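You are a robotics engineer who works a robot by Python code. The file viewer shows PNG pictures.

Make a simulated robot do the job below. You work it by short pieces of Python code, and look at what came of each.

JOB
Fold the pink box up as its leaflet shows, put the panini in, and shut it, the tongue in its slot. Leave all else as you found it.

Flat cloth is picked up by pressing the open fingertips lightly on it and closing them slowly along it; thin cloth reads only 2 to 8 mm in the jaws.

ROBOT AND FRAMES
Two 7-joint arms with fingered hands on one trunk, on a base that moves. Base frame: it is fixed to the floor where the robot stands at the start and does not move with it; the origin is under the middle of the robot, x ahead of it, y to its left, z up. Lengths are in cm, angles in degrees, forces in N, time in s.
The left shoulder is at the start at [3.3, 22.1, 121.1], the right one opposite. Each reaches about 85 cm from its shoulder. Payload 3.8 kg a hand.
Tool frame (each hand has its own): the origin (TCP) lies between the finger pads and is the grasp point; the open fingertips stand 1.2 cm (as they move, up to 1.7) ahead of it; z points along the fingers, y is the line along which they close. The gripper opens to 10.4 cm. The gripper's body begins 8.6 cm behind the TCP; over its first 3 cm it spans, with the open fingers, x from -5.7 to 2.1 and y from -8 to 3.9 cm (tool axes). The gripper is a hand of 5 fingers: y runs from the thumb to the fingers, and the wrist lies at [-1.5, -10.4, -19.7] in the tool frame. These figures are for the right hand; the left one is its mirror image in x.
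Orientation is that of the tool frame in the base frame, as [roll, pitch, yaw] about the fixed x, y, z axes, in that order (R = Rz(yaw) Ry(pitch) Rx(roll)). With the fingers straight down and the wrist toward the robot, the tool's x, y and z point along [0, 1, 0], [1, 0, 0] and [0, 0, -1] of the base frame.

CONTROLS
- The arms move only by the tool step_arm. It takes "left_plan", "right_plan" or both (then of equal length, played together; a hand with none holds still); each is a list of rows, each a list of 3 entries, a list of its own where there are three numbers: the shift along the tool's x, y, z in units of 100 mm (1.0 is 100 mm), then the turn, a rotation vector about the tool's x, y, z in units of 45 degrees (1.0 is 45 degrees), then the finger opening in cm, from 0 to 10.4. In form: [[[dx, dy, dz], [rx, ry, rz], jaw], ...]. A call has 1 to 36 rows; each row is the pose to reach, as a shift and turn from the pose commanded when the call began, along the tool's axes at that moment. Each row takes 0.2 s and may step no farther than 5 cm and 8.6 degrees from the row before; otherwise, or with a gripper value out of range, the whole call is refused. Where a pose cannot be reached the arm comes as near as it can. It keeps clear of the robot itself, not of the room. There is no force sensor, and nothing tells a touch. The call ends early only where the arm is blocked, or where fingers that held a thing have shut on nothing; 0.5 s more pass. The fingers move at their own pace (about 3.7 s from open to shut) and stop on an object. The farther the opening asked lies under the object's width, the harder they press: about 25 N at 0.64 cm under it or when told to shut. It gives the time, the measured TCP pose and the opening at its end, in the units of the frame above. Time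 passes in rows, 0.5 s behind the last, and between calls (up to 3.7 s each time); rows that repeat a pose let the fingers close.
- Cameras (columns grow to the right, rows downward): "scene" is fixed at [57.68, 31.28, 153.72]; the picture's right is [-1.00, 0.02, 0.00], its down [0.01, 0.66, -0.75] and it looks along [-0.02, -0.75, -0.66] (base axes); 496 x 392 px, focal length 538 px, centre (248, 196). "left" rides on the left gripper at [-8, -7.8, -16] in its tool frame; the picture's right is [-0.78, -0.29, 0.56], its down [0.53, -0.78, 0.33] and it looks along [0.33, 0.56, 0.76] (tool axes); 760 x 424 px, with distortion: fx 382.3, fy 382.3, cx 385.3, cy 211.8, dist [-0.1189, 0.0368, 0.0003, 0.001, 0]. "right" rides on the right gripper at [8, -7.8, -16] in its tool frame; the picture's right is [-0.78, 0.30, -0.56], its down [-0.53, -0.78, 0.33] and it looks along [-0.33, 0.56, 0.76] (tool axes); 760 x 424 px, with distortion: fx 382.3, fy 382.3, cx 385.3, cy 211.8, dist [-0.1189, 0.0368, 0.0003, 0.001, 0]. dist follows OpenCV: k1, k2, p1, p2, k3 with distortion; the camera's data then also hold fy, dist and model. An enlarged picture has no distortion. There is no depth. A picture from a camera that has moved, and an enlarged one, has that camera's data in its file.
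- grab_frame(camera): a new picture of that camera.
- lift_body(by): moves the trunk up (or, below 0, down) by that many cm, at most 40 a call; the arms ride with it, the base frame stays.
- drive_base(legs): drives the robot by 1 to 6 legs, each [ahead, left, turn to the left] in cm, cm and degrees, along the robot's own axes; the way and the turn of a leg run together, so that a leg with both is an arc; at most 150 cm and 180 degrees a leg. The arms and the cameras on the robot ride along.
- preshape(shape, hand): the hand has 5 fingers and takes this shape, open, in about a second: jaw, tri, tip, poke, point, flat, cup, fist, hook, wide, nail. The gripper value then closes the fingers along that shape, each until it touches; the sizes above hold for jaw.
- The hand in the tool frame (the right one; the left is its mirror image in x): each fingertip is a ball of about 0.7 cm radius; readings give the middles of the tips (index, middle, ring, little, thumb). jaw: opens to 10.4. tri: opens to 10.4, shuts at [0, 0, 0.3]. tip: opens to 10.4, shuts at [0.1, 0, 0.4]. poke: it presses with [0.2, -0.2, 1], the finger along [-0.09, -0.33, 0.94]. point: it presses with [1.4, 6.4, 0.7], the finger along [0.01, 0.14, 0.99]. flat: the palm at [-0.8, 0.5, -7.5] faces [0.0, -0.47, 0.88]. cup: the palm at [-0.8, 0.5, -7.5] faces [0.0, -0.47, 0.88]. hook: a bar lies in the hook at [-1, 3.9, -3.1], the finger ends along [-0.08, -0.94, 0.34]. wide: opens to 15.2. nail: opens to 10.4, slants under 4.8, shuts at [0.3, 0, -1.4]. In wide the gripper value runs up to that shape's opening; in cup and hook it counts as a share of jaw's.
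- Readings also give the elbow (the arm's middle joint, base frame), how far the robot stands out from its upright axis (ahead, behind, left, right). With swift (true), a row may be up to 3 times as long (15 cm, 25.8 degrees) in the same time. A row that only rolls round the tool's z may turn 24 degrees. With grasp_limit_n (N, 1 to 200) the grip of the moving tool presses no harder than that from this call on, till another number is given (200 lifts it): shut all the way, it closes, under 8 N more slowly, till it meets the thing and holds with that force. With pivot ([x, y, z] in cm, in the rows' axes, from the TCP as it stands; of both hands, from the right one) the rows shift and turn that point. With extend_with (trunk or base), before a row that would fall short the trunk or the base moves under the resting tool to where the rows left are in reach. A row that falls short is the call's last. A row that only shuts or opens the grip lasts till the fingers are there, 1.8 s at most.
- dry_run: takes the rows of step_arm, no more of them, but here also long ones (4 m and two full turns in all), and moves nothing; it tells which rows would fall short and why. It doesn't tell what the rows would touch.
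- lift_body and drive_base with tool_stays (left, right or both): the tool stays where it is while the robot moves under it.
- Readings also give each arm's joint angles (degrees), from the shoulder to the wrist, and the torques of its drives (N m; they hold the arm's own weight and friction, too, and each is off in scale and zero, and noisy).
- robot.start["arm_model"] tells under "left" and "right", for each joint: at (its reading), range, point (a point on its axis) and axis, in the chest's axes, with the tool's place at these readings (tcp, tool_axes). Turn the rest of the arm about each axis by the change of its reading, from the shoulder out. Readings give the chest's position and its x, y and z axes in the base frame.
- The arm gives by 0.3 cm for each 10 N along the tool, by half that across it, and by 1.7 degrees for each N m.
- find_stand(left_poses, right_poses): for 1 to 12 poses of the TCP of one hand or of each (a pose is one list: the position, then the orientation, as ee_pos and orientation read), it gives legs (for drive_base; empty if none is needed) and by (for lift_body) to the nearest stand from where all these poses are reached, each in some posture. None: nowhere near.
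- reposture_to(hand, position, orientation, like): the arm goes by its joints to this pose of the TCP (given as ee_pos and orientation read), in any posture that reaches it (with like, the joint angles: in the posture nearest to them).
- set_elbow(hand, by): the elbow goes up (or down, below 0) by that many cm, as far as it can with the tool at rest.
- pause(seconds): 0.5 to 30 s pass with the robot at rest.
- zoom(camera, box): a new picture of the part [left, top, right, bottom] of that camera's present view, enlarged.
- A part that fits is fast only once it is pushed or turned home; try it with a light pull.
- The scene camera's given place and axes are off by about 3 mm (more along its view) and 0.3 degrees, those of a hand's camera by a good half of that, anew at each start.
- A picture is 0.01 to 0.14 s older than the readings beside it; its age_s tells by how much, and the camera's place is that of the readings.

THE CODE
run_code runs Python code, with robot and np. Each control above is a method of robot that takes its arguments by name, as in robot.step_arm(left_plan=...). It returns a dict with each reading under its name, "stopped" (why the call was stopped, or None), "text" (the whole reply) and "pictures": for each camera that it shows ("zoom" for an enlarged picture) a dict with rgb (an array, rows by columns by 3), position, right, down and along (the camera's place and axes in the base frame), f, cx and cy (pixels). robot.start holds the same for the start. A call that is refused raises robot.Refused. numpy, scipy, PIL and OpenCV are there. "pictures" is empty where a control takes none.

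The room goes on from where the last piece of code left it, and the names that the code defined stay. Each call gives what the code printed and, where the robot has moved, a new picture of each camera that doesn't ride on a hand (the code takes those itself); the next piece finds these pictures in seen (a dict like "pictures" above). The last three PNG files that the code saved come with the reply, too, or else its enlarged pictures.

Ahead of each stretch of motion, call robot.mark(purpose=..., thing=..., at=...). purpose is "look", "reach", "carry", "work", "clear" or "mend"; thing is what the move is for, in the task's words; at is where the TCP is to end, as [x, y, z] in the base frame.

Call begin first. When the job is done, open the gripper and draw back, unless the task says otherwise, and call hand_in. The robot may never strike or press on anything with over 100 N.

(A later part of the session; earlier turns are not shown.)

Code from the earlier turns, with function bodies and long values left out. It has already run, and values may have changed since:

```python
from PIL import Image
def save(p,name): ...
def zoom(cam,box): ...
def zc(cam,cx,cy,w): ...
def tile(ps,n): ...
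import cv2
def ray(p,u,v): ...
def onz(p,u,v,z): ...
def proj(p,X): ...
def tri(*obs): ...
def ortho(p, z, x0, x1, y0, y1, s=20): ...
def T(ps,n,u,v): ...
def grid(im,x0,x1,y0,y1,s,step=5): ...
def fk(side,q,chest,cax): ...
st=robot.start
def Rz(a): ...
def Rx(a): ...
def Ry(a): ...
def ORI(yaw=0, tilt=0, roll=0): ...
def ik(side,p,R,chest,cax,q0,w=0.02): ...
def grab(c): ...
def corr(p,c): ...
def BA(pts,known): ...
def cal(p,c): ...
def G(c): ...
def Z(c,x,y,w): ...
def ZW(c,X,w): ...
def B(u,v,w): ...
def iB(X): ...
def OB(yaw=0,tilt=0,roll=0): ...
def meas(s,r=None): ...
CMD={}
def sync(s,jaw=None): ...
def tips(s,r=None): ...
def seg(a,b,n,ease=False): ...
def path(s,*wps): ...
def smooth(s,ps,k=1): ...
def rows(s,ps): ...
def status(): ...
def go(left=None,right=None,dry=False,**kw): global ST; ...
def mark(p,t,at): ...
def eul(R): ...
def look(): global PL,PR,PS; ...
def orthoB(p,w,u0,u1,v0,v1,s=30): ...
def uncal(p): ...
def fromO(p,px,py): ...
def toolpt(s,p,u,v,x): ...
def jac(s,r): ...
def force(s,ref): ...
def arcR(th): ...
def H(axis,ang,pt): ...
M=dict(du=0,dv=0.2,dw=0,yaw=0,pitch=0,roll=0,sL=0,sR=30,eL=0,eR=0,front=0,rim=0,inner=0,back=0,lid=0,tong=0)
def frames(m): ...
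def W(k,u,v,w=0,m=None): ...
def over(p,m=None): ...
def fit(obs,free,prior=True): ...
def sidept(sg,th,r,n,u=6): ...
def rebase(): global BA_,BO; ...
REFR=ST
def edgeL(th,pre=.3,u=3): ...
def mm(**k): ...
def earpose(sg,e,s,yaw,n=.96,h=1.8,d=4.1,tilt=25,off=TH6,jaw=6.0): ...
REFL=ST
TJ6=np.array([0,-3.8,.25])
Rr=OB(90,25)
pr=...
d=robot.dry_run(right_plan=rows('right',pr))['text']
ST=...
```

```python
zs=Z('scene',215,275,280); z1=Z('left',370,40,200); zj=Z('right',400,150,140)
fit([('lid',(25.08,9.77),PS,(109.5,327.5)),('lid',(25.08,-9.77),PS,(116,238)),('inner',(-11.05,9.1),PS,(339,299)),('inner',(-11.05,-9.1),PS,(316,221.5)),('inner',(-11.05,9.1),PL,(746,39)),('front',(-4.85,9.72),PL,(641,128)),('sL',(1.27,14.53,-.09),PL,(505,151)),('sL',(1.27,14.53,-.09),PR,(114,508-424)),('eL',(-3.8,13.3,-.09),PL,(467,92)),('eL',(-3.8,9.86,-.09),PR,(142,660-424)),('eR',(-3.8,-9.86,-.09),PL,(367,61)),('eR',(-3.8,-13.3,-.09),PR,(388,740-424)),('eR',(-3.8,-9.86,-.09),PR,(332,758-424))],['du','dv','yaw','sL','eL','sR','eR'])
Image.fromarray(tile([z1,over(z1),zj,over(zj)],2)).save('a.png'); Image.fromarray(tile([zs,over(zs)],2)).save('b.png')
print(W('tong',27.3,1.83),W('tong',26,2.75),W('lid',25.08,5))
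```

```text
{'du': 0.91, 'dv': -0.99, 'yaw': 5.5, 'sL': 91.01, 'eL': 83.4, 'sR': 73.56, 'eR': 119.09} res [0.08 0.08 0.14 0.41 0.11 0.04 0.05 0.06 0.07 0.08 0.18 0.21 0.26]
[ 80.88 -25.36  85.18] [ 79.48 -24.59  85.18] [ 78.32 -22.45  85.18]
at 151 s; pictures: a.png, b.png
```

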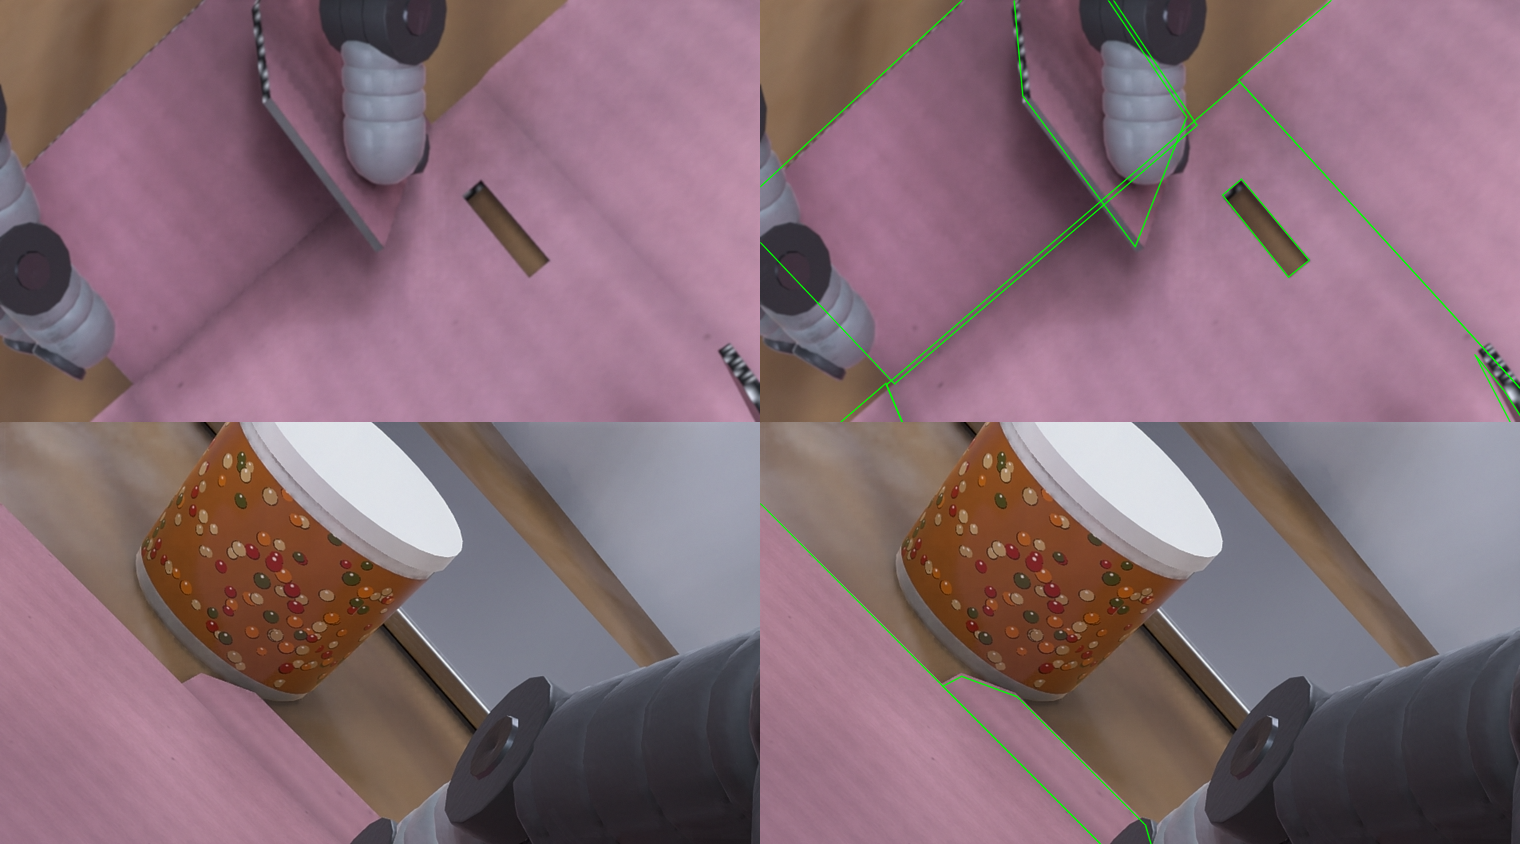

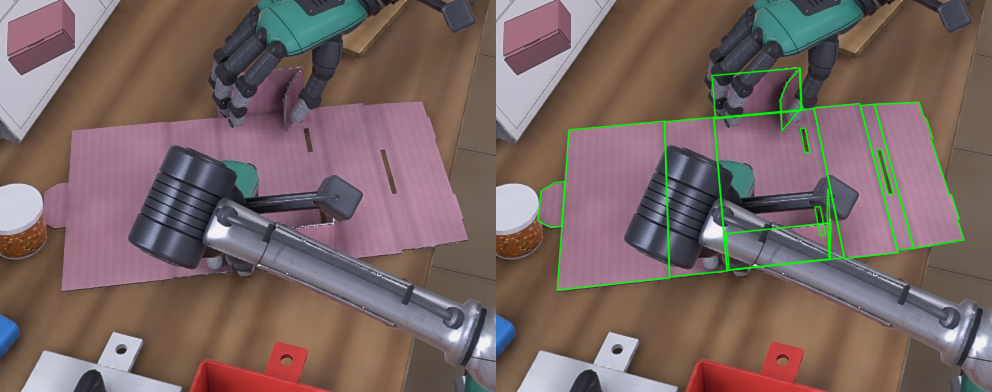

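```python
rebase()
pr=[earpose(-1,e,s,y,h=2.0,d=4.3,off=TJ6) for e,s,y in [(110,76,22),(92,78,22),(72,80,22),(52,80,20)]]
pr+=seg(pr[-1],(B(-9,-3,9),ORI(-8,30),9.0),7,True)
pL,RL_,_=CMD['left']
pl=[CMD['left']]*5+seg(CMD['left'],(pL+[0,0,.3],RL_,0),2); pl+=[pl[-1]]; pl+=seg(pl[-1],(pL+[-3,-.5,.3],Rz(-5)@RL_,0),6,True)
d=robot.dry_run(right_plan=rows('right',pr))['text']; print(d)
mark('mend','pink box',pl[-1][0]); go(left=pl,right=pr); print(force('left',REFL)); look()
```

```text
[ 53.95 -30.22  85.18] 6.405807597052538
every row is in reach
right fingertips at the last pose, as now bent (base frame): [[48.8, -34.1, 95.7], [48.6, -35.8, 95.7], [48.2, -37.3, 96.1], [47.6, -38.9, 97.2], [42.2, -33.8, 92.0]]
t 154.0 stopped None chest [9.05, -29.99, 121.28]
left tcp [5.88 9.61 1.29] err [-0.05 -0.06  0.09] [-0.01 -0.1  -0.01] jaw 0.0 idx [5.05 9.48 1.11] th [ 6.24 10.25  1.02]
   tips [[-0.77, 0.27, 0.25], [1.1, 0.69, 0.49], [2.67, 0.16, 0.06], [4.26, 0.35, -1.23], [0.26, -0.7, 0.25]]
   q [45.1, 25.6, -36.4, 78.6, 77.0, -89.0, -62.4] tau [12.77, 1.91, 4.18, 4.53, 0.9, 0.13, -0.03] elbow [32.68, 3.0, 101.88]
right tcp [-9.   -2.91  9.11] err [-0.01  0.09  0.11] [ 0.23  0.17 -0.2 ] jaw 9.13 idx [-4.32 -3.54 11.28] th [-13.29  -1.77   6.25]
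   tips [[0.58, 5.14, 0.45], [-1.09, 5.2, 0.35], [-2.67, 5.21, -0.06], [-4.29, 5.26, -1.56], [0.01, -5.27, 0.28]]
   q [-4.3, 16.9, -54.7, 138.6, -54.9, -82.3, 53.1] tau [2.68, -1.28, 1.35, 6.74, -0.89, 0.76, 0.0] elbow [10.38, -58.2, 92.57]
[ 0.35 -0.37  3.47]
at 154 s; pictures: scene, a.png
```

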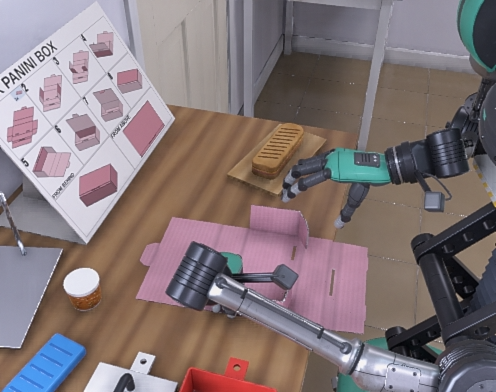

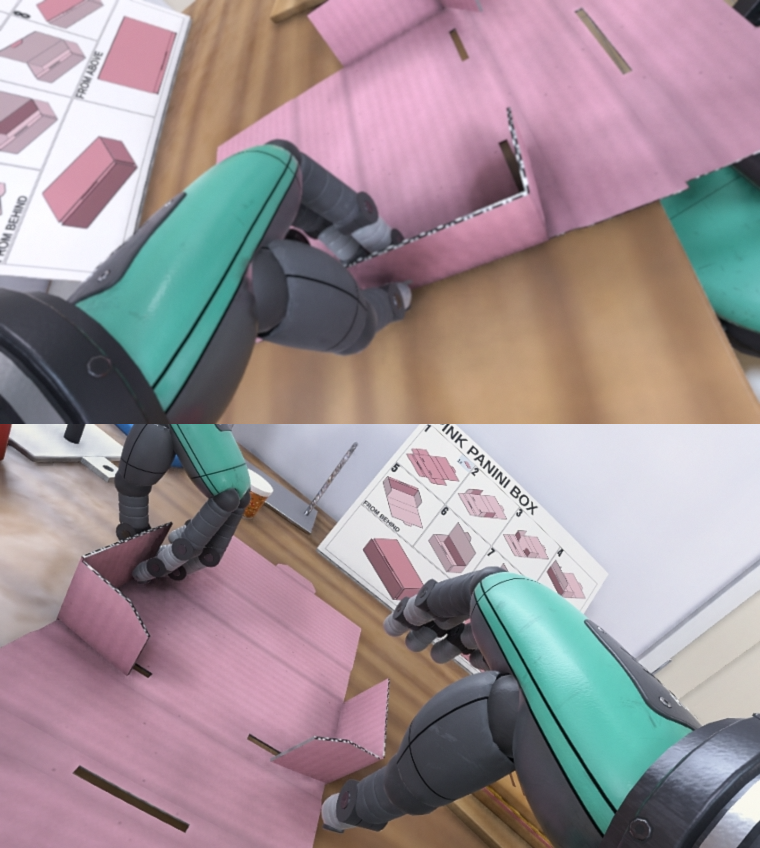

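```python
M.update(du=-4,dv=3,yaw=-19,sR=80,eR=62)
fit([('lid',(25.08,9.77),PS,(136,297)),('lid',(25.08,-9.77),PS,(173,218)),('inner',(-11.05,9.1),PS,(364,333)),('inner',(-11.05,-9.1),PS,(366.5,246.5)),('front',(-4.85,9.72),PL,(688,190)),('sL',(1.27,14.53,-.09),PL,(526,192)),('sL',(1.27,14.53,-.09),PR,(82,557-424)),('sL',(10.25,14.53,-.09),PR,(171,523-424)),('eL',(-3.8,13.3,-.09),PL,(509,107)),('eL',(-3.8,9.86,-.09),PR,(130,673-424)),('eR',(-3.8,-9.86,-.09),PR,(272,758-424)),('sR',(10.25,-14.53,0),PR,(388,680-424)),('sR',(1.27,-14.53,-.09),PR,(386,755-424)),('sR',(10.25,-14.53,0),PL,(308,14)),('lid',(25.08,-9.77),PR,(361,629-424))],['du','dv','yaw','sL','eL','sR','eR'])
zs=Z('scene',255,270,280)
Image.fromarray(tile([over(PL),over(PR)],1)).save('a.png'); Image.fromarray(tile([zs,over(zs)],2)).save('b.png')
rebase(); print(iB(tips('left')))
Image.fromarray(tile([Z('right',160,120,150),Z('right',460,110,300)],1)).save('c.png')
```

```text
{'du': -5.56, 'dv': 3.48, 'yaw': -19.12, 'sL': 89.08, 'eL': 82.37, 'sR': 73.89, 'eR': 72.12} res [0.21 0.24 0.12 0.25 0.16 0.14 0.13 0.03 0.09 0.11 0.07 0.08 0.28 0.25 0.09]
[ 48.04 -27.39  85.18] -12.716041636820497
[[ 8.06  9.15  1.11]
 [ 9.95  9.01  0.71]
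 [11.45  9.78  1.  ]
 [13.15  9.84  2.15]
 [ 8.93 10.27  1.02]]
at 154 s; pictures: a.png, b.png, c.png
```

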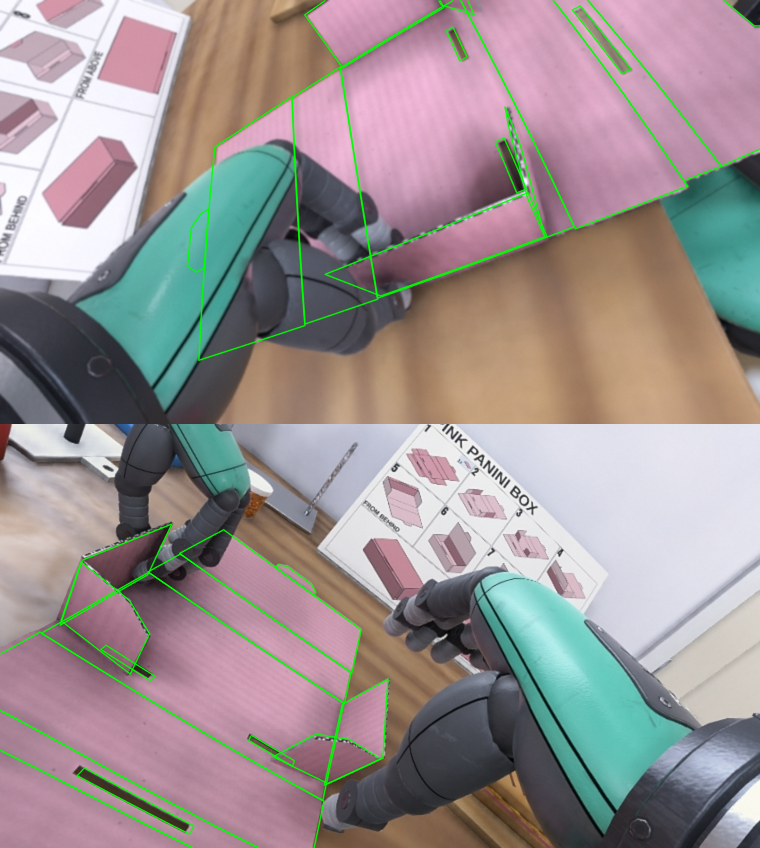

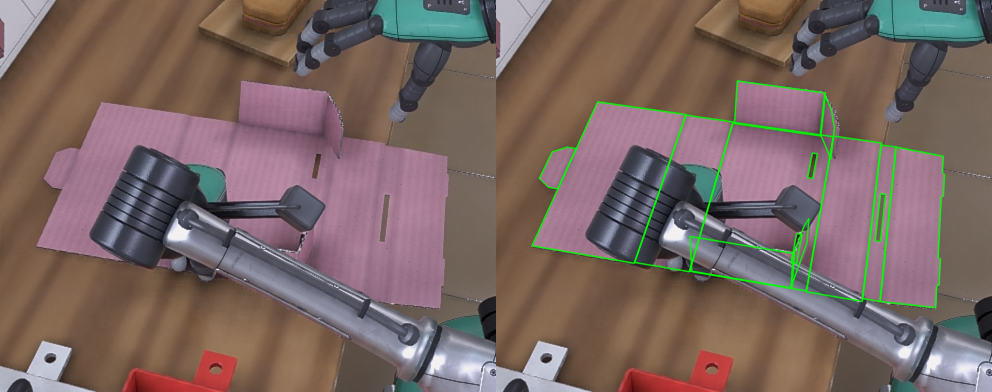

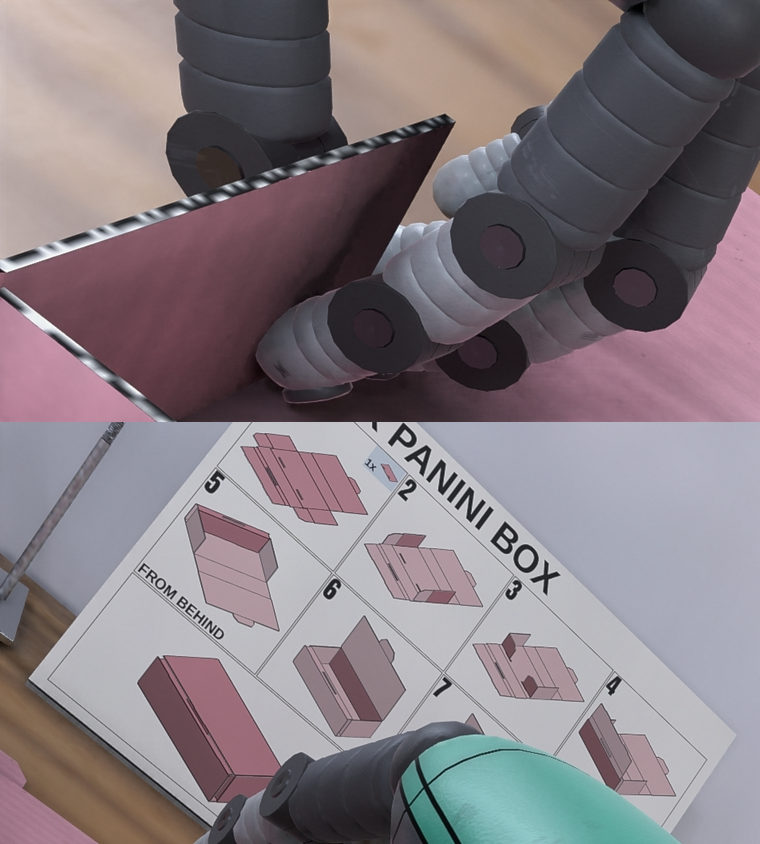

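```python
def stand(x,y,h,dz=0):
    return np.array([x,y,121.35+dz])+Rz(h)@[-.7,0,0],(Rz(h)@np.array(st['chest axes']).T).T
keys=[('right','start',B(-8.9,4,0),OB(10,15)),('right','mid',B(-4,3,8.5),OB(5,15)),('right','top',B(5,1,7),OB(0,5)),('right','in',B(0.8,0,2),OB(0,0)),('right','in-',B(0.8,0,2),OB(0,-15)),('right','pan',np.array([49.4,-60,87]),ORI(-28)),('right','lidside',B(19,-8,2),OB(80,25)),('left','hold',*meas('left'))]
for s_ in [(9.8,-30,0),(2,-22,-12),(0,-18,-12),(2,-18,0),(4,-14,-5)]:
    print(s_)
    for sd,n,p,R in keys:
        q,e,m,el=ik(sd,p,R,*stand(*s_),np.array([20,40,-40,100,20,-60,40.]) if sd=='right' else np.array(ST['left_joint angles']))
        print('  ',n,q.round(0),round(e,2),round(m),el.round(0))
print(robot.dry_run(right_plan=rows('right',[(B(-10,2,6),OB(10,15),4),(keys[0][2],keys[0][3],4)]+[(k[2],k[3],4) for k in keys[1:5]]))['text'])
```

```text
(9.8, -30, 0)
   start [ -5.   1. -64. 117. -53. -84.  56.] 0.0 24 [ 10. -50.  92.]
   mid [  14.   -1.  -63.  122.  -42. -103.   53.] 0.0 12 [ 19. -49.  92.]
   top [  77.   20.  -92.  113.   31. -100.  103.] 0.01 15 [ 40. -59. 112.]
   in [ 74.  20. -97. 115.  31. -98. 108.] 0.01 17 [ 40. -59. 111.]
   in- [  85.   21. -101.  109.   55.  -85.  106.] 0.0 30 [ 41. -60. 116.]
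   pan [ 19.  76. -40. 133.  25. -77.  87.] 0.0 11 [ 17. -80. 113.]
   lidside [ 34.  32. -31.  82.  92. -55. -61.] 0.0 55 [ 28. -66. 100.]
   hold [ 60.  36. -63.  78.  97. -74. -62.] 0.0 41 [ 35.   7. 108.]
(2, -22, -12)
   start [ 19.  12. -66. 115. -25. -82.  58.] 0.0 29 [  8. -49.  93.]
   mid [ 39.  11. -66. 117. -10. -96.  62.] 0.0 19 [ 17. -51.  98.]
   top [ 78.  17. -89.  98.  32. -83.  85.] 0.0 32 [ 26. -56. 113.]
   in [ 72.  20. -90. 101.  30. -83.  87.] 0.0 32 [ 25. -57. 110.]
   in- [ 80.  17. -93.  91.  54. -79.  80.] 0.0 36 [ 27. -56. 114.]
   pan [ 41.  53. -47. 103.  30. -72.  59.] 0.0 41 [  9. -69. 107.]
   lidside [ 72.   4. -53.  11. 117. -68. -97.] 0.85 9 [ 28. -50. 112.]
   hold [ 62.  33. -60.  64.  96. -73. -62.] 0.0 42 [ 35.   8. 109.]
(0, -18, -12)
   start [ 19.  17. -61. 117. -21. -78.  55.] 0.0 27 [  6. -48.  94.]
   mid [ 38.  16. -61. 118.  -7. -92.  59.] 0.0 23 [ 14. -49.  98.]
   top [ 74.  22. -84.  97.  30. -80.  78.] 0.0 35 [ 23. -54. 111.]
   in [ 69.  25. -86. 101.  30. -80.  80.] 0.0 35 [ 21. -55. 109.]
   in- [ 78.  21. -90.  90.  54. -77.  73.] 0.0 38 [ 24. -54. 113.]
   pan [ 45.  53. -49.  95.  34. -66.  53.] 0.0 49 [  8. -65. 108.]
   lidside [ 72.   6. -40.  11. 105. -70. -98.] 3.05 9 [ 26. -47. 112.]
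   hold [ 66.  23. -59.  52.  93. -74. -64.] 0.0 41 [ 34.   7. 109.]
(2, -18, 0)
   start [  3.  20. -49. 127. -30. -80.  54.] 0.0 17 [  7. -48.  93.]
   mid [  8.   7. -38. 130. -28. -90.  38.] 0.0 14 [  9. -42.  92.]
   top [ 54.  35. -63. 112.  19. -91.  74.] 0.0 24 [ 25. -55. 106.]
   in [ 46.  37. -63. 115.  17. -91.  75.] 0.0 24 [ 23. -56. 103.]
   in- [ 59.  38. -70. 106.  42. -89.  75.] 0.0 26 [ 26. -56. 108.]
   pan [ 14.  76. -26. 110.  37. -61.  66.] 0.0 34 [  9. -68. 113.]
   lidside [ 52.  25. -22.  42.  94. -73. -85.] 0.0 40 [ 27. -52. 105.]
   hold [ 72.   4. -66.  35.  96. -75. -71.] 0.0 27 [ 33.   3. 111.]
(4, -14, -5)
   start [  1.  26. -49. 131. -26. -77.  53.] 0.0 13 [  5. -47.  94.]
   mid [  7.  12. -38. 134. -23. -88.  37.] 0.0 10 [  9. -41.  92.]
   top [ 55.  38. -65. 115.  21. -88.  72.] 0.0 27 [ 24. -54. 106.]
   in [ 51.  42. -70. 118.  22. -86.  76.] 0.0 26 [ 22. -55. 106.]
   in- [ 58.  39. -69. 109.  42. -88.  70.] 0.0 27 [ 24. -54. 107.]
   pan [ 23.  75. -34. 106.  40. -58.  59.] 0.0 38 [  8. -64. 113.]
   lidside [ 58.  22. -24.  33.  95. -77. -90.] 0.0 31 [ 28. -48. 107.]
   hold [ 68.  13. -66.  52.  93. -70. -59.] 0.0 36 [ 36.   9. 109.]
right hand would fall short: row 1 (row 1: the arm would meet the robot's body; short by 4.9 cm and 6.0 degrees; another posture of the arm reaches the last pose; with extend_with the robot looks for a place from which the rows are in reach)
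right fingertips at the last pose, as now bent (base frame): [[53.7, -28.1, 85.4], [53.4, -29.7, 85.4], [53.1, -31.3, 85.8], [53.2, -32.9, 87.4], [43.7, -26.4, 88.3]]
at 154 s; pictures: scene
```

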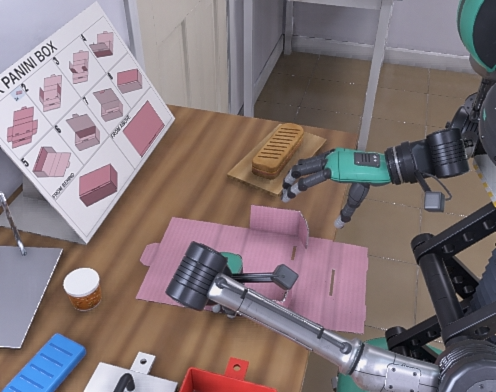

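```python
mark('reach','front wall of the pink box',[35.3,-30.1,94.3])
ST=robot.drive_base(legs=[[-9.6,9.2,-10]],tool_stays='left'); print(ST['text'])
sync('right'); print(force('left',REFL)); look()
Image.fromarray(tile([over(PL),over(PR)],1)).save('a.png')
```

```text
t: 157.1
left_ee_pos: [58.64, -19.55, 86.48]
left_orientation: [179.9, 4.9, -4.4]
left_gripper_width: 0.0
left_shape: jaw
left_fingertips: [[-0.39, 0.38, 0.25], [1.32, 0.72, 0.38], [2.7, 0.07, 0.04], [4.17, 0.32, -1.24], [0.19, -0.64, 0.15]]
left_joint angles: [56.0, 17.1, -36.3, 55.5, 73.7, -84.3, -65.3]
left_joint torques: [14.59, 1.25, 2.98, 5.0, 0.8, 0.42, -0.12]
left_elbow: [32.44, 4.1, 105.18]
right_ee_pos: [35.31, -30.04, 94.29]
right_orientation: [150.2, -0.2, 72.3]
right_gripper_width: 9.13
right_shape: jaw
right_fingertips: [[0.58, 5.14, 0.45], [-1.09, 5.2, 0.35], [-2.67, 5.21, -0.06], [-4.29, 5.26, -1.56], [0.01, -5.27, 0.28]]
right_joint angles: [-4.3, 16.9, -54.6, 138.6, -54.9, -82.2, 53.2]
right_joint torques: [2.46, -1.69, 1.4, 6.73, -0.92, 0.75, -0.01]
right_elbow: [-3.03, -47.76, 92.34]
trunk travel left (down, up): [-28.5, 17.1]
robot x, y, heading: [0.94, -20.01, -9.9]
stands out: [63.8, 36.0, 36.5, 36.1]
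chest position: [0.15, -19.61, 121.34]
chest axes: [[0.9822, -0.1708, -0.0779], [0.1713, 0.9852, -0.0001], [0.0768, -0.0132, 0.997]]
[-1.04  0.35  3.36]
at 157 s; pictures: scene, a.png
```

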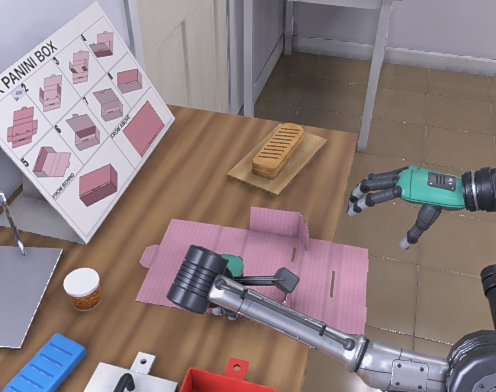

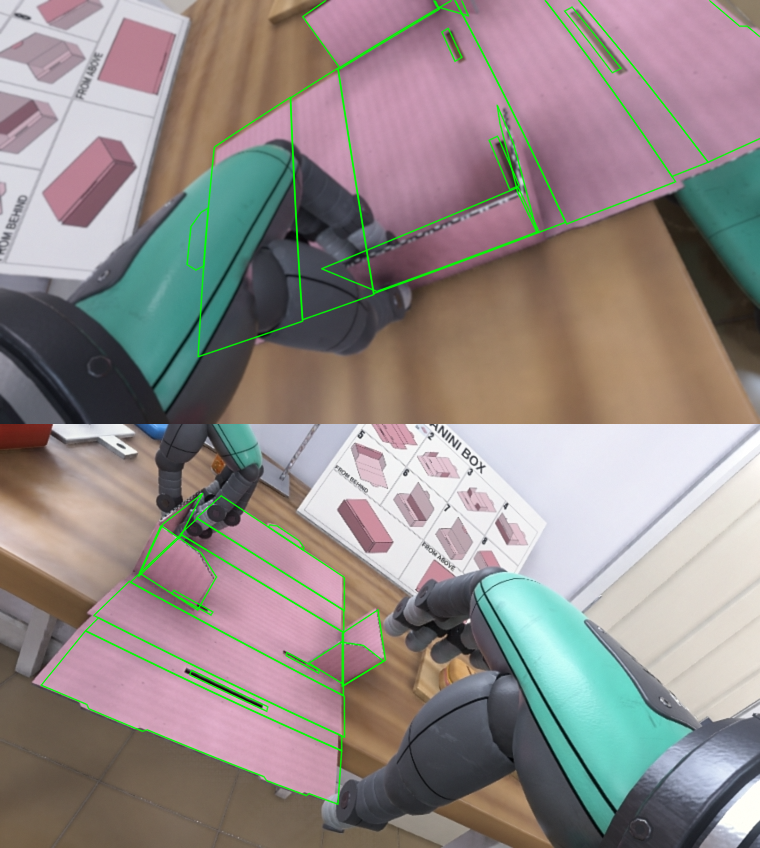

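```python
fit([('lid',(25.08,9.77),PS,(135.5,299)),('lid',(25.08,-9.77),PS,(172.5,219.5)),('inner',(-11.05,-9.1),PS,(367,247)),('front',(-4.85,9.72),PL,(684,190)),('sL',(1.27,14.53,-.09),PL,(523,193)),('inner',(-11.05,9.1),PR,(33,683-424)),('sR',(10.25,-14.53,0),PR,(375,609-424)),('sR',(10.25,-14.53,0),PL,(303,17))],['du','dv','yaw','sL','sR'])
rebase(); sync('left'); REFL=ST
def TJ(j): return np.array([0,-(j/2+.8),.3])
def FJ(j): return np.array([0,(j/2+.75),.38])
def fpose(th,rho,io,s,n,v,yaw,tilt,j,off=TJ):
    R=OB(yaw,tilt); return (W('inner',-s,v,-n,mm(front=th,rim=rho,inner=io))-R@off(j),R,j)
a=fpose(0,0,0,13.2,-3,2.5,8,28,4.5); b_=fpose(0,0,0,12.6,1.1,2.5,8,28,4.5)
pr=path('right',(*a,7),(*b_,3))
pr+=[fpose(t,.5*min(t,58),.35*min(t,58),s,n,2.5,8,tl_,4.5) for t,s,n,tl_ in [(0,11.6,1.15,28),(1.5,11.1,1.1,28),(5,10.9,1.05,28),(11,10.6,1.0,28),(19,10.3,.96,27),(28,10.1,.96,26),(38,10,.96,25),(48,10,.96,24)]]
pl=path('left',(CMD['left'][0]+[0,0,-.5],OB(-90,0,-5),0,4))
d=robot.dry_run(right_plan=rows('right',pr))['text']; print(d)
if d.startswith('every row'):
    mark('work','front wall of the pink box',pr[-1][0]); go(right=pr,left=pl); print(force('left',REFL)); look(); M.update(front=48,rim=24,inner=17)
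    Image.fromarray(tile([over(PL),over(PR)],1)).save('b.png')
```

```text
{'du': -0.07, 'dv': 0.3, 'yaw': 0.17, 'sL': 90.32, 'sR': 73.54} res [0.19 0.25 0.32 0.18 0.03 0.08 0.08 0.11]
[ 48.03 -27.07  85.18] -12.546472637939372
every row is in reach
right fingertips at the last pose, as now bent (base frame): [[51.7, -23.6, 97.0], [51.6, -25.3, 97.0], [51.3, -26.9, 97.4], [50.5, -28.4, 98.8], [42.1, -23.4, 92.8]]
t 161.2 stopped None chest [0.2, -19.64, 121.32]
left tcp [8.75 9.53 1.21] err [ 0.   -0.12  0.41] [-0.22 -0.05  0.16] jaw 0.1 idx [8.22 9.11 0.99] th [ 8.87 10.14  0.99]
   tips [[-0.51, 0.42, 0.27], [1.09, 0.37, 0.24], [2.7, 0.07, 0.04], [4.17, 0.32, -1.24], [0.14, -0.61, 0.21]]
   q [59.9, 14.2, -37.5, 47.6, 74.9, -88.1, -75.0] tau [12.62, 0.2, 1.32, 3.23, 0.38, -0.55, -0.16] elbow [33.69, 2.17, 106.72]
right tcp [-2.05  3.06 10.15] err [0.   0.19 0.06] [-0.01 -0.1   0.05] jaw 4.52 idx [ 0.78  4.06 11.04] th [-4.65  2.75  8.65]
   tips [[0.59, 3.05, 0.39], [-1.17, 3.1, 0.43], [-2.7, 2.93, 0.03], [-4.22, 3.2, -1.24], [0.06, -3.0, 0.3]]
   q [24.1, 10.7, -53.4, 120.5, -23.8, -82.9, 47.9] tau [7.76, -2.93, 3.81, 6.59, -1.09, 0.98, 0.04] elbow [11.31, -47.29, 94.11]
[ 3.72 -0.49  3.45]
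at 161 s; pictures: scene, a.png, b.png
```

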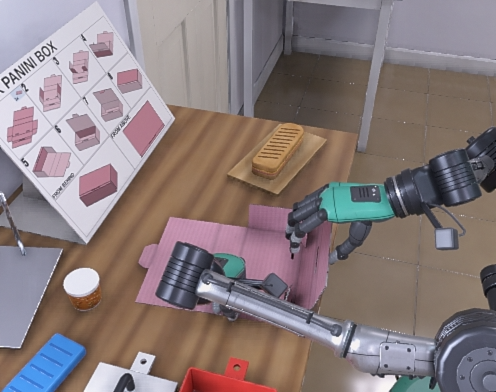

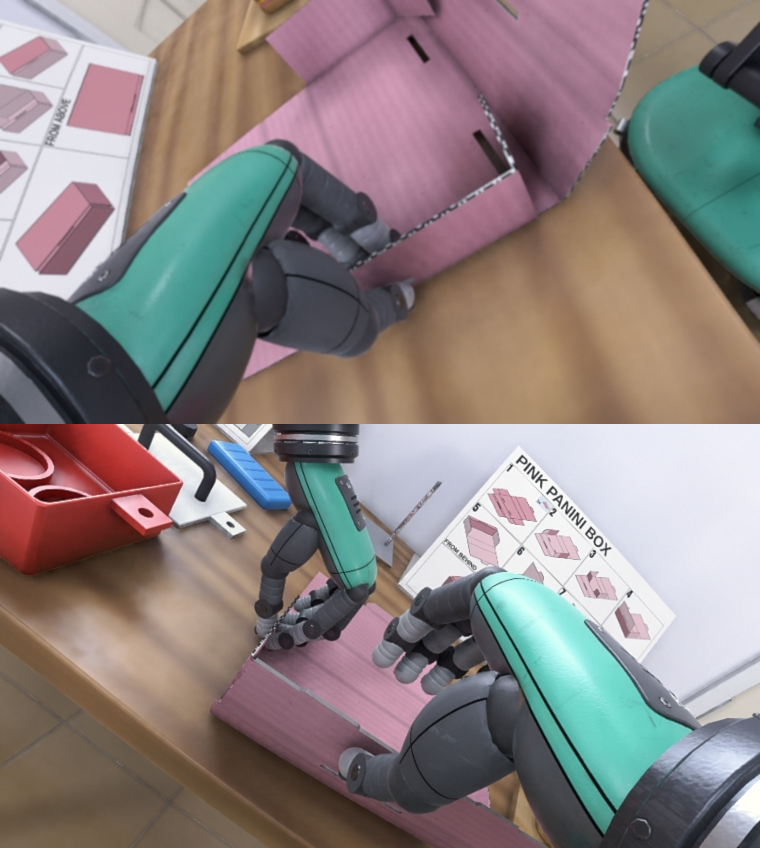

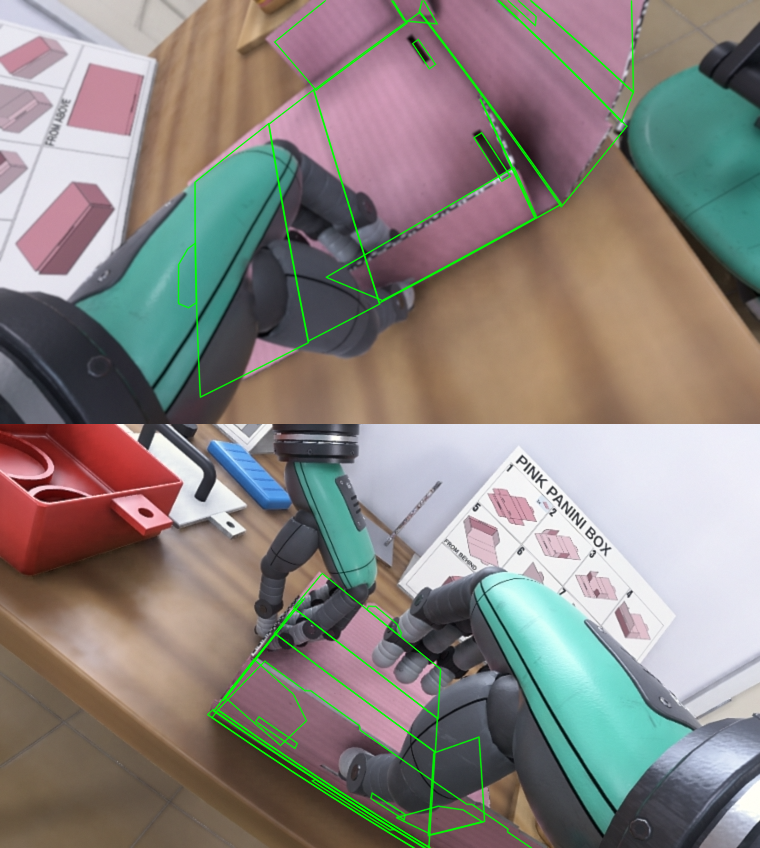

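```python
zs=Z('scene',280,255,150); z1=Z('left',450,110,400)
fit([('lid',(25.08,9.77),PS,(135.5,301)),('lid',(25.08,-9.77),PS,(169.5,217)),('front',(-4.85,9.72),PL,(615,127)),('sL',(1.27,14.53,-.09),PL,(514,168)),('inner',(-11.05,9.1,-.09),PR,(253,658-424)),('front',(-4.85,9.72,-.09),PR,(211,711-424)),('sR',(10.25,-14.53,0),PL,(267,37)),('sR',(10.25,-9.62,0),PL,(307,85)),('base',(1.78,-6.9),PL,(407,39)),('base',(1.28,-3.52),PL,(429,58)),('base',(1.78,3.52),PL,(472,133))],['du','dv','dw','yaw','pitch','roll','sL','sR','front','rim','inner'])
Image.fromarray(tile([z1,over(z1)],1)).save('a.png'); Image.fromarray(tile([zs,over(zs)],2)).save('b.png')
```

```text
{'du': 0.09, 'dv': -0.12, 'dw': 0.38, 'yaw': 0.78, 'pitch': 0.33, 'roll': -2.59, 'sL': 92.85, 'sR': 65.25, 'front': 53.53, 'rim': 20.3, 'inner': 5.01} res [0.17 0.18 0.13 0.01 0.23 0.09 0.11 0.13 0.12 0.13 0.11]
at 161 s; pictures: a.png, b.png
```

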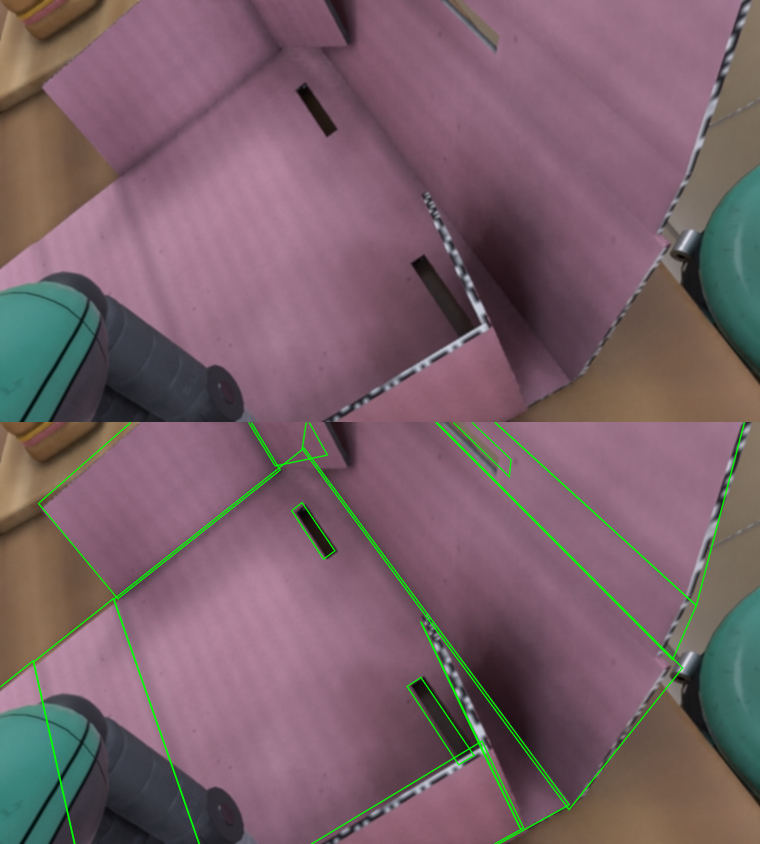

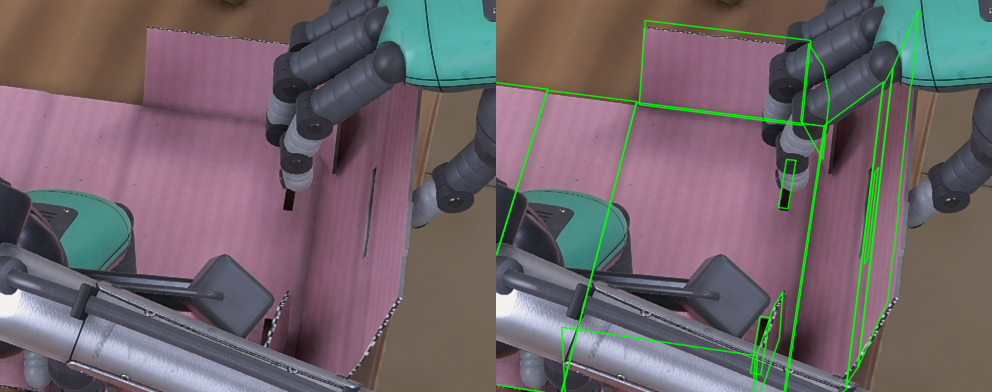

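```python
M.update(dw=0,pitch=0,roll=0,sL=90,sR=72); REFR=ST
pr=[fpose(t,r_,i_,s,.96,v,6,tl_,j) for t,r_,i_,s,v,tl_,j in [(60,22,12,10,2.5,23,4.5),(69,24,13,9.8,2.4,22,4.1),(78,26,14,9.6,2.3,21,3.7),(86,29,15,9.3,2.2,20,3.3),(92,34,16,9.0,2.1,20,3.0),(95,42,18,8.8,2.0,20,3.0)]]
d=robot.dry_run(right_plan=rows('right',pr))['text']; print(d)
if d.startswith('every row'):
    mark('work','front wall of the pink box',pr[-1][0]); go(right=pr); print(force('left',REFL),force('right',REFR)); look(); M.update(front=95,rim=42,inner=18,eR=78)
    zs=Z('scene',280,255,150); Image.fromarray(tile([zs,over(zs)],2)).save('c.png')
    Image.fromarray(tile([over(PL),over(PR)],1)).save('b.png')
```

```text
every row is in reach
right fingertips at the last pose, as now bent (base frame): [[56.9, -25.9, 94.5], [56.7, -27.6, 94.5], [56.4, -29.2, 94.8], [56.0, -30.7, 96.0], [51.2, -25.9, 92.5]]
t 163.1 stopped None chest [0.16, -19.64, 121.36]
left tcp [8.73 9.5  1.23] err [-0.02 -0.15  0.43] [-0.22 -0.05  0.16] jaw 0.0 idx [8.05 8.98 0.95] th [ 8.71 10.23  1.02]
   tips [[-0.66, 0.52, 0.34], [1.14, 0.57, 0.3], [2.7, 0.07, 0.04], [4.17, 0.32, -1.24], [0.0, -0.73, 0.21]]
   q [59.9, 14.2, -37.5, 47.5, 74.9, -88.1, -75.1] tau [11.63, 0.93, 1.34, 4.13, 0.39, -0.38, -0.1] elbow [33.69, 2.17, 106.72]
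right tcp [5.45 2.12 8.86] err [-0.04 -0.02  0.2 ] [-0.1   0.01 -0.15] jaw 3.19 idx [7.64 2.99 9.23] th [2.8  1.76 7.47]
   tips [[0.64, 2.26, 0.43], [-1.08, 2.17, 0.35], [-2.74, 2.21, 0.03], [-4.33, 2.45, -1.17], [-0.08, -2.98, 0.39]]
   q [37.6, 12.3, -52.7, 105.9, -10.3, -79.9, 52.4] tau [9.45, -1.26, 4.94, 4.51, -0.72, 0.49, -0.03] elbow [16.86, -48.92, 97.71]
[ 3.41 -0.22  3.85] [-2.37  1.16  2.75]
at 163 s; pictures: scene, a.png, c.png, b.png
```

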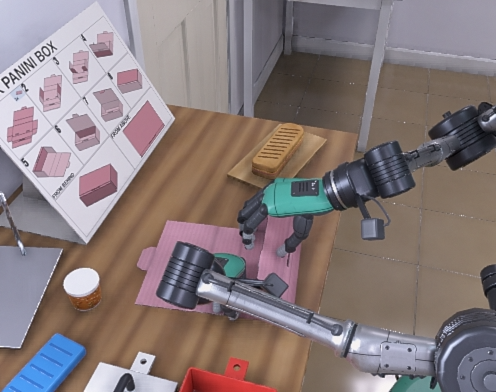

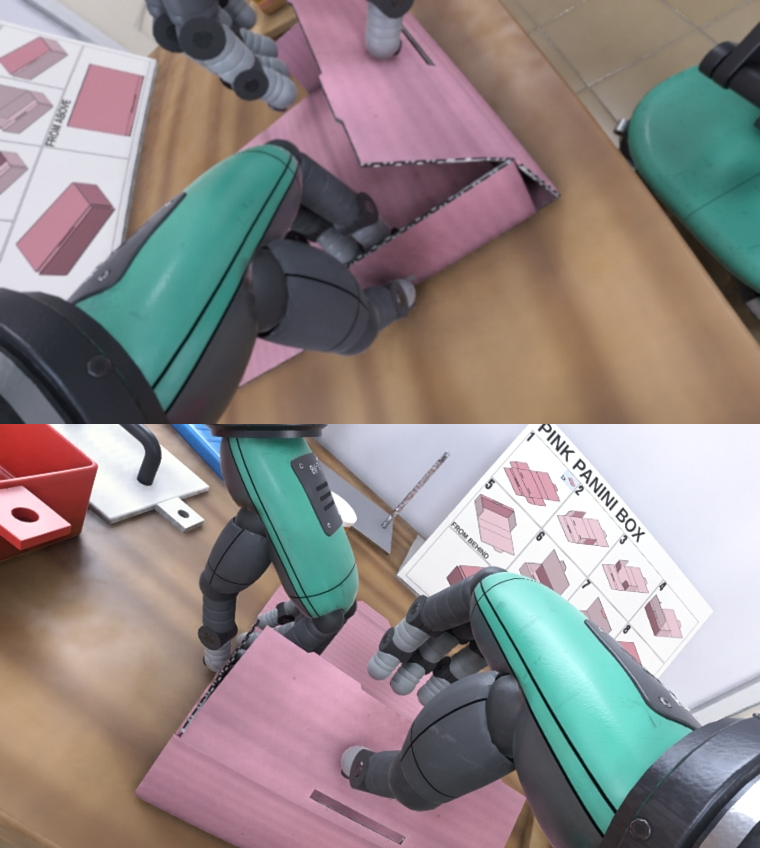

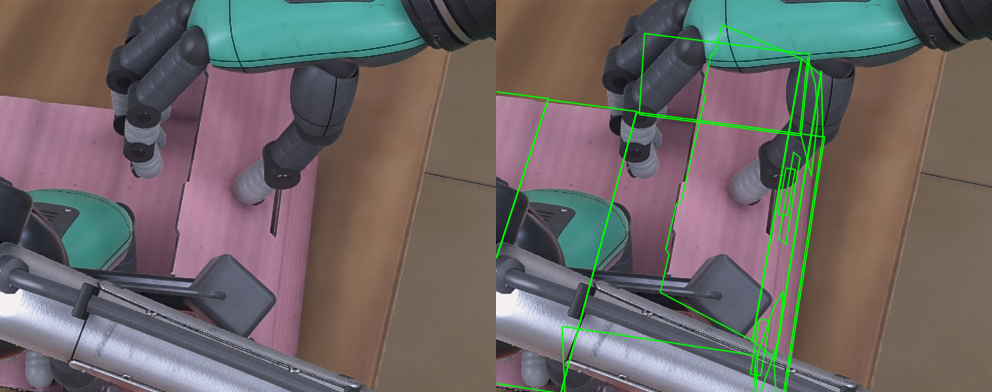

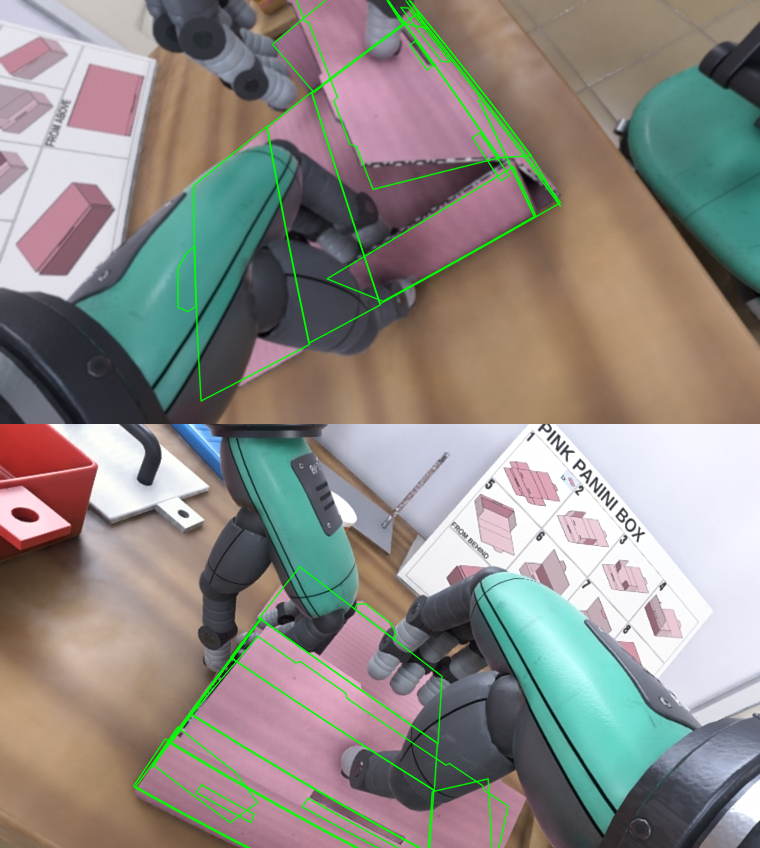

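```python
z1=Z('left',420,120,400); z2=Z('right',290,300,420)
fit([('lid',(25.08,9.77),PS,(135,303)),('lid',(25.08,-9.77),PS,(167,221)),('front',(0,9.72,-.09),PL,(559,196)),('front',(0,9.72,-.18),PR,(136,792-424)),('inner',(-11.05,9.1,-.18),PR,(263,628-424)),('inner',(-11.05,9.1,-.09),PL,(360,164)),('rim',(-5.35,2.9,-.18),PR,(309,796-424)),('rim',(-5.35,-2.9,-.18),PR,(401,845-424)),('rim',(-5.35,2.9,-.18),PL,(436,64)),('front',(-4.85,9.72,-.18),PR,(177,735-424)),('sR',(10.25,-14.53,0),PL,(272,41)),('inner',(-11.25,6.65,-.18),PR,(302,650-424)),('inner',(-11.25,3.8,-.18),PL,(318,76))],['du','dv','yaw','sR','front','rim','inner'])
Image.fromarray(tile([z1,over(z1),z2,over(z2)],2)).save('a.png')
def inp(k,X): return (np.linalg.inv(frames(M)[k])@np.r_[X,1])[:3]
print([inp('inner',x) for x in tips('right')])
```

```text
{'du': 0.22, 'dv': -0.33, 'yaw': 2.34, 'sR': 54.39, 'front': 105.28, 'rim': 6.53, 'inner': 31.13} res [0.11 0.2  0.23 0.1  0.18 0.14 0.09 0.01 0.13 0.11 0.36 0.53 0.15]
[array([-12.87,   3.01,   0.77]), array([-12.9 ,   1.29,   0.73]), array([-13.11,  -0.37,   0.49]), array([-13.77,  -1.97,  -0.53]), array([-7.92,  1.99, -0.78])]
at 163 s; pictures: a.png
```

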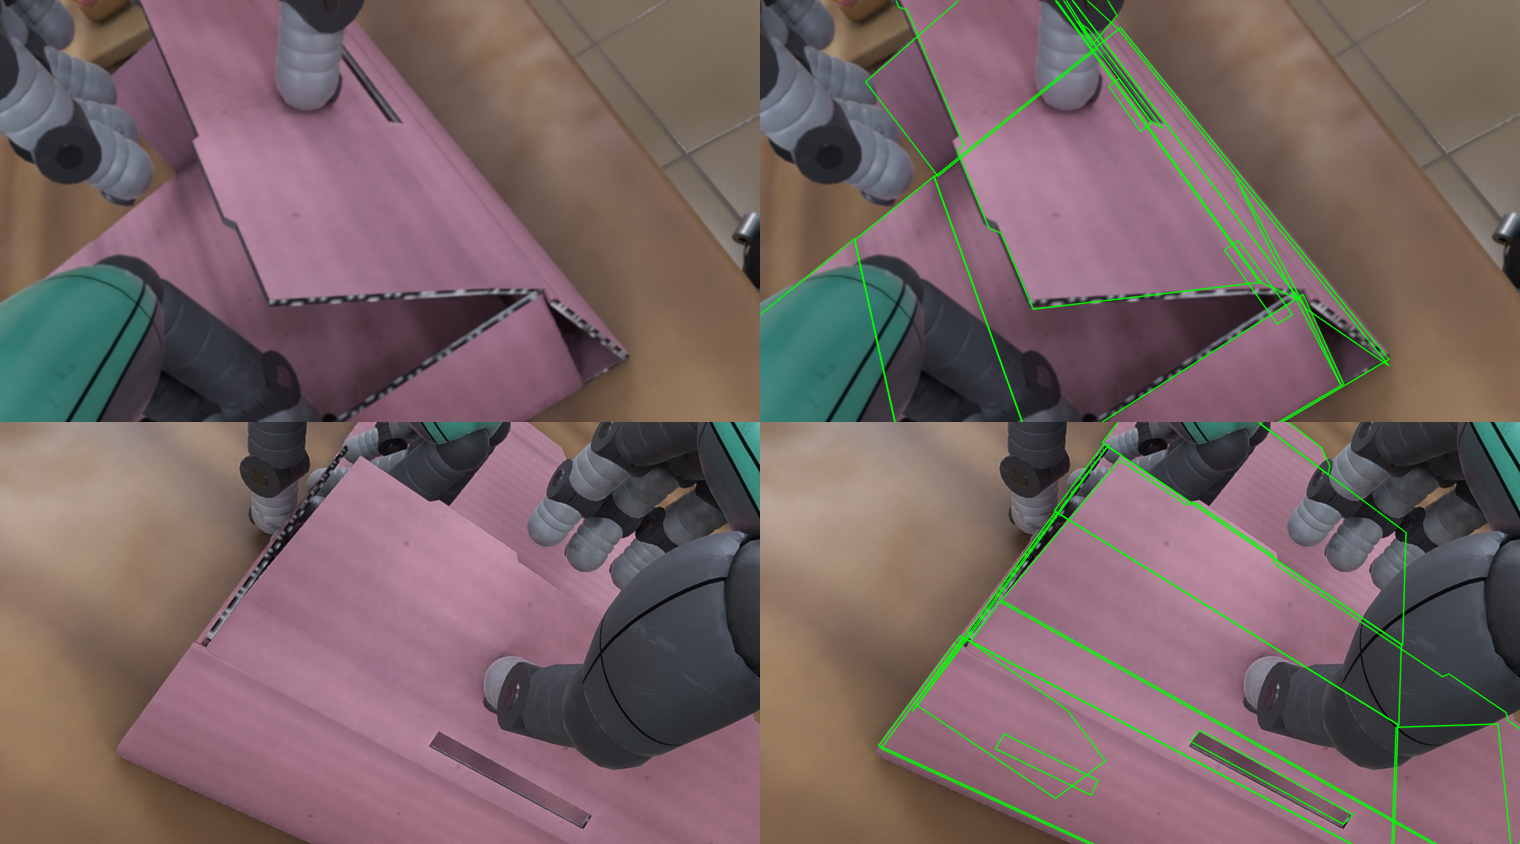

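```python
z1=Z('left',295,62,130); zs=Z('scene',268,218,83); z2=Z('right',500,370,160)
M['sR']=65
Image.fromarray(tile([z1,over(z1),z2,over(z2)],2)).save('a.png'); Image.fromarray(cv2.resize(tile([zs,over(zs)],2),None,fx=1.5,fy=1.5)).save('b.png')
```

```text
at 163 s; pictures: a.png, b.png
```

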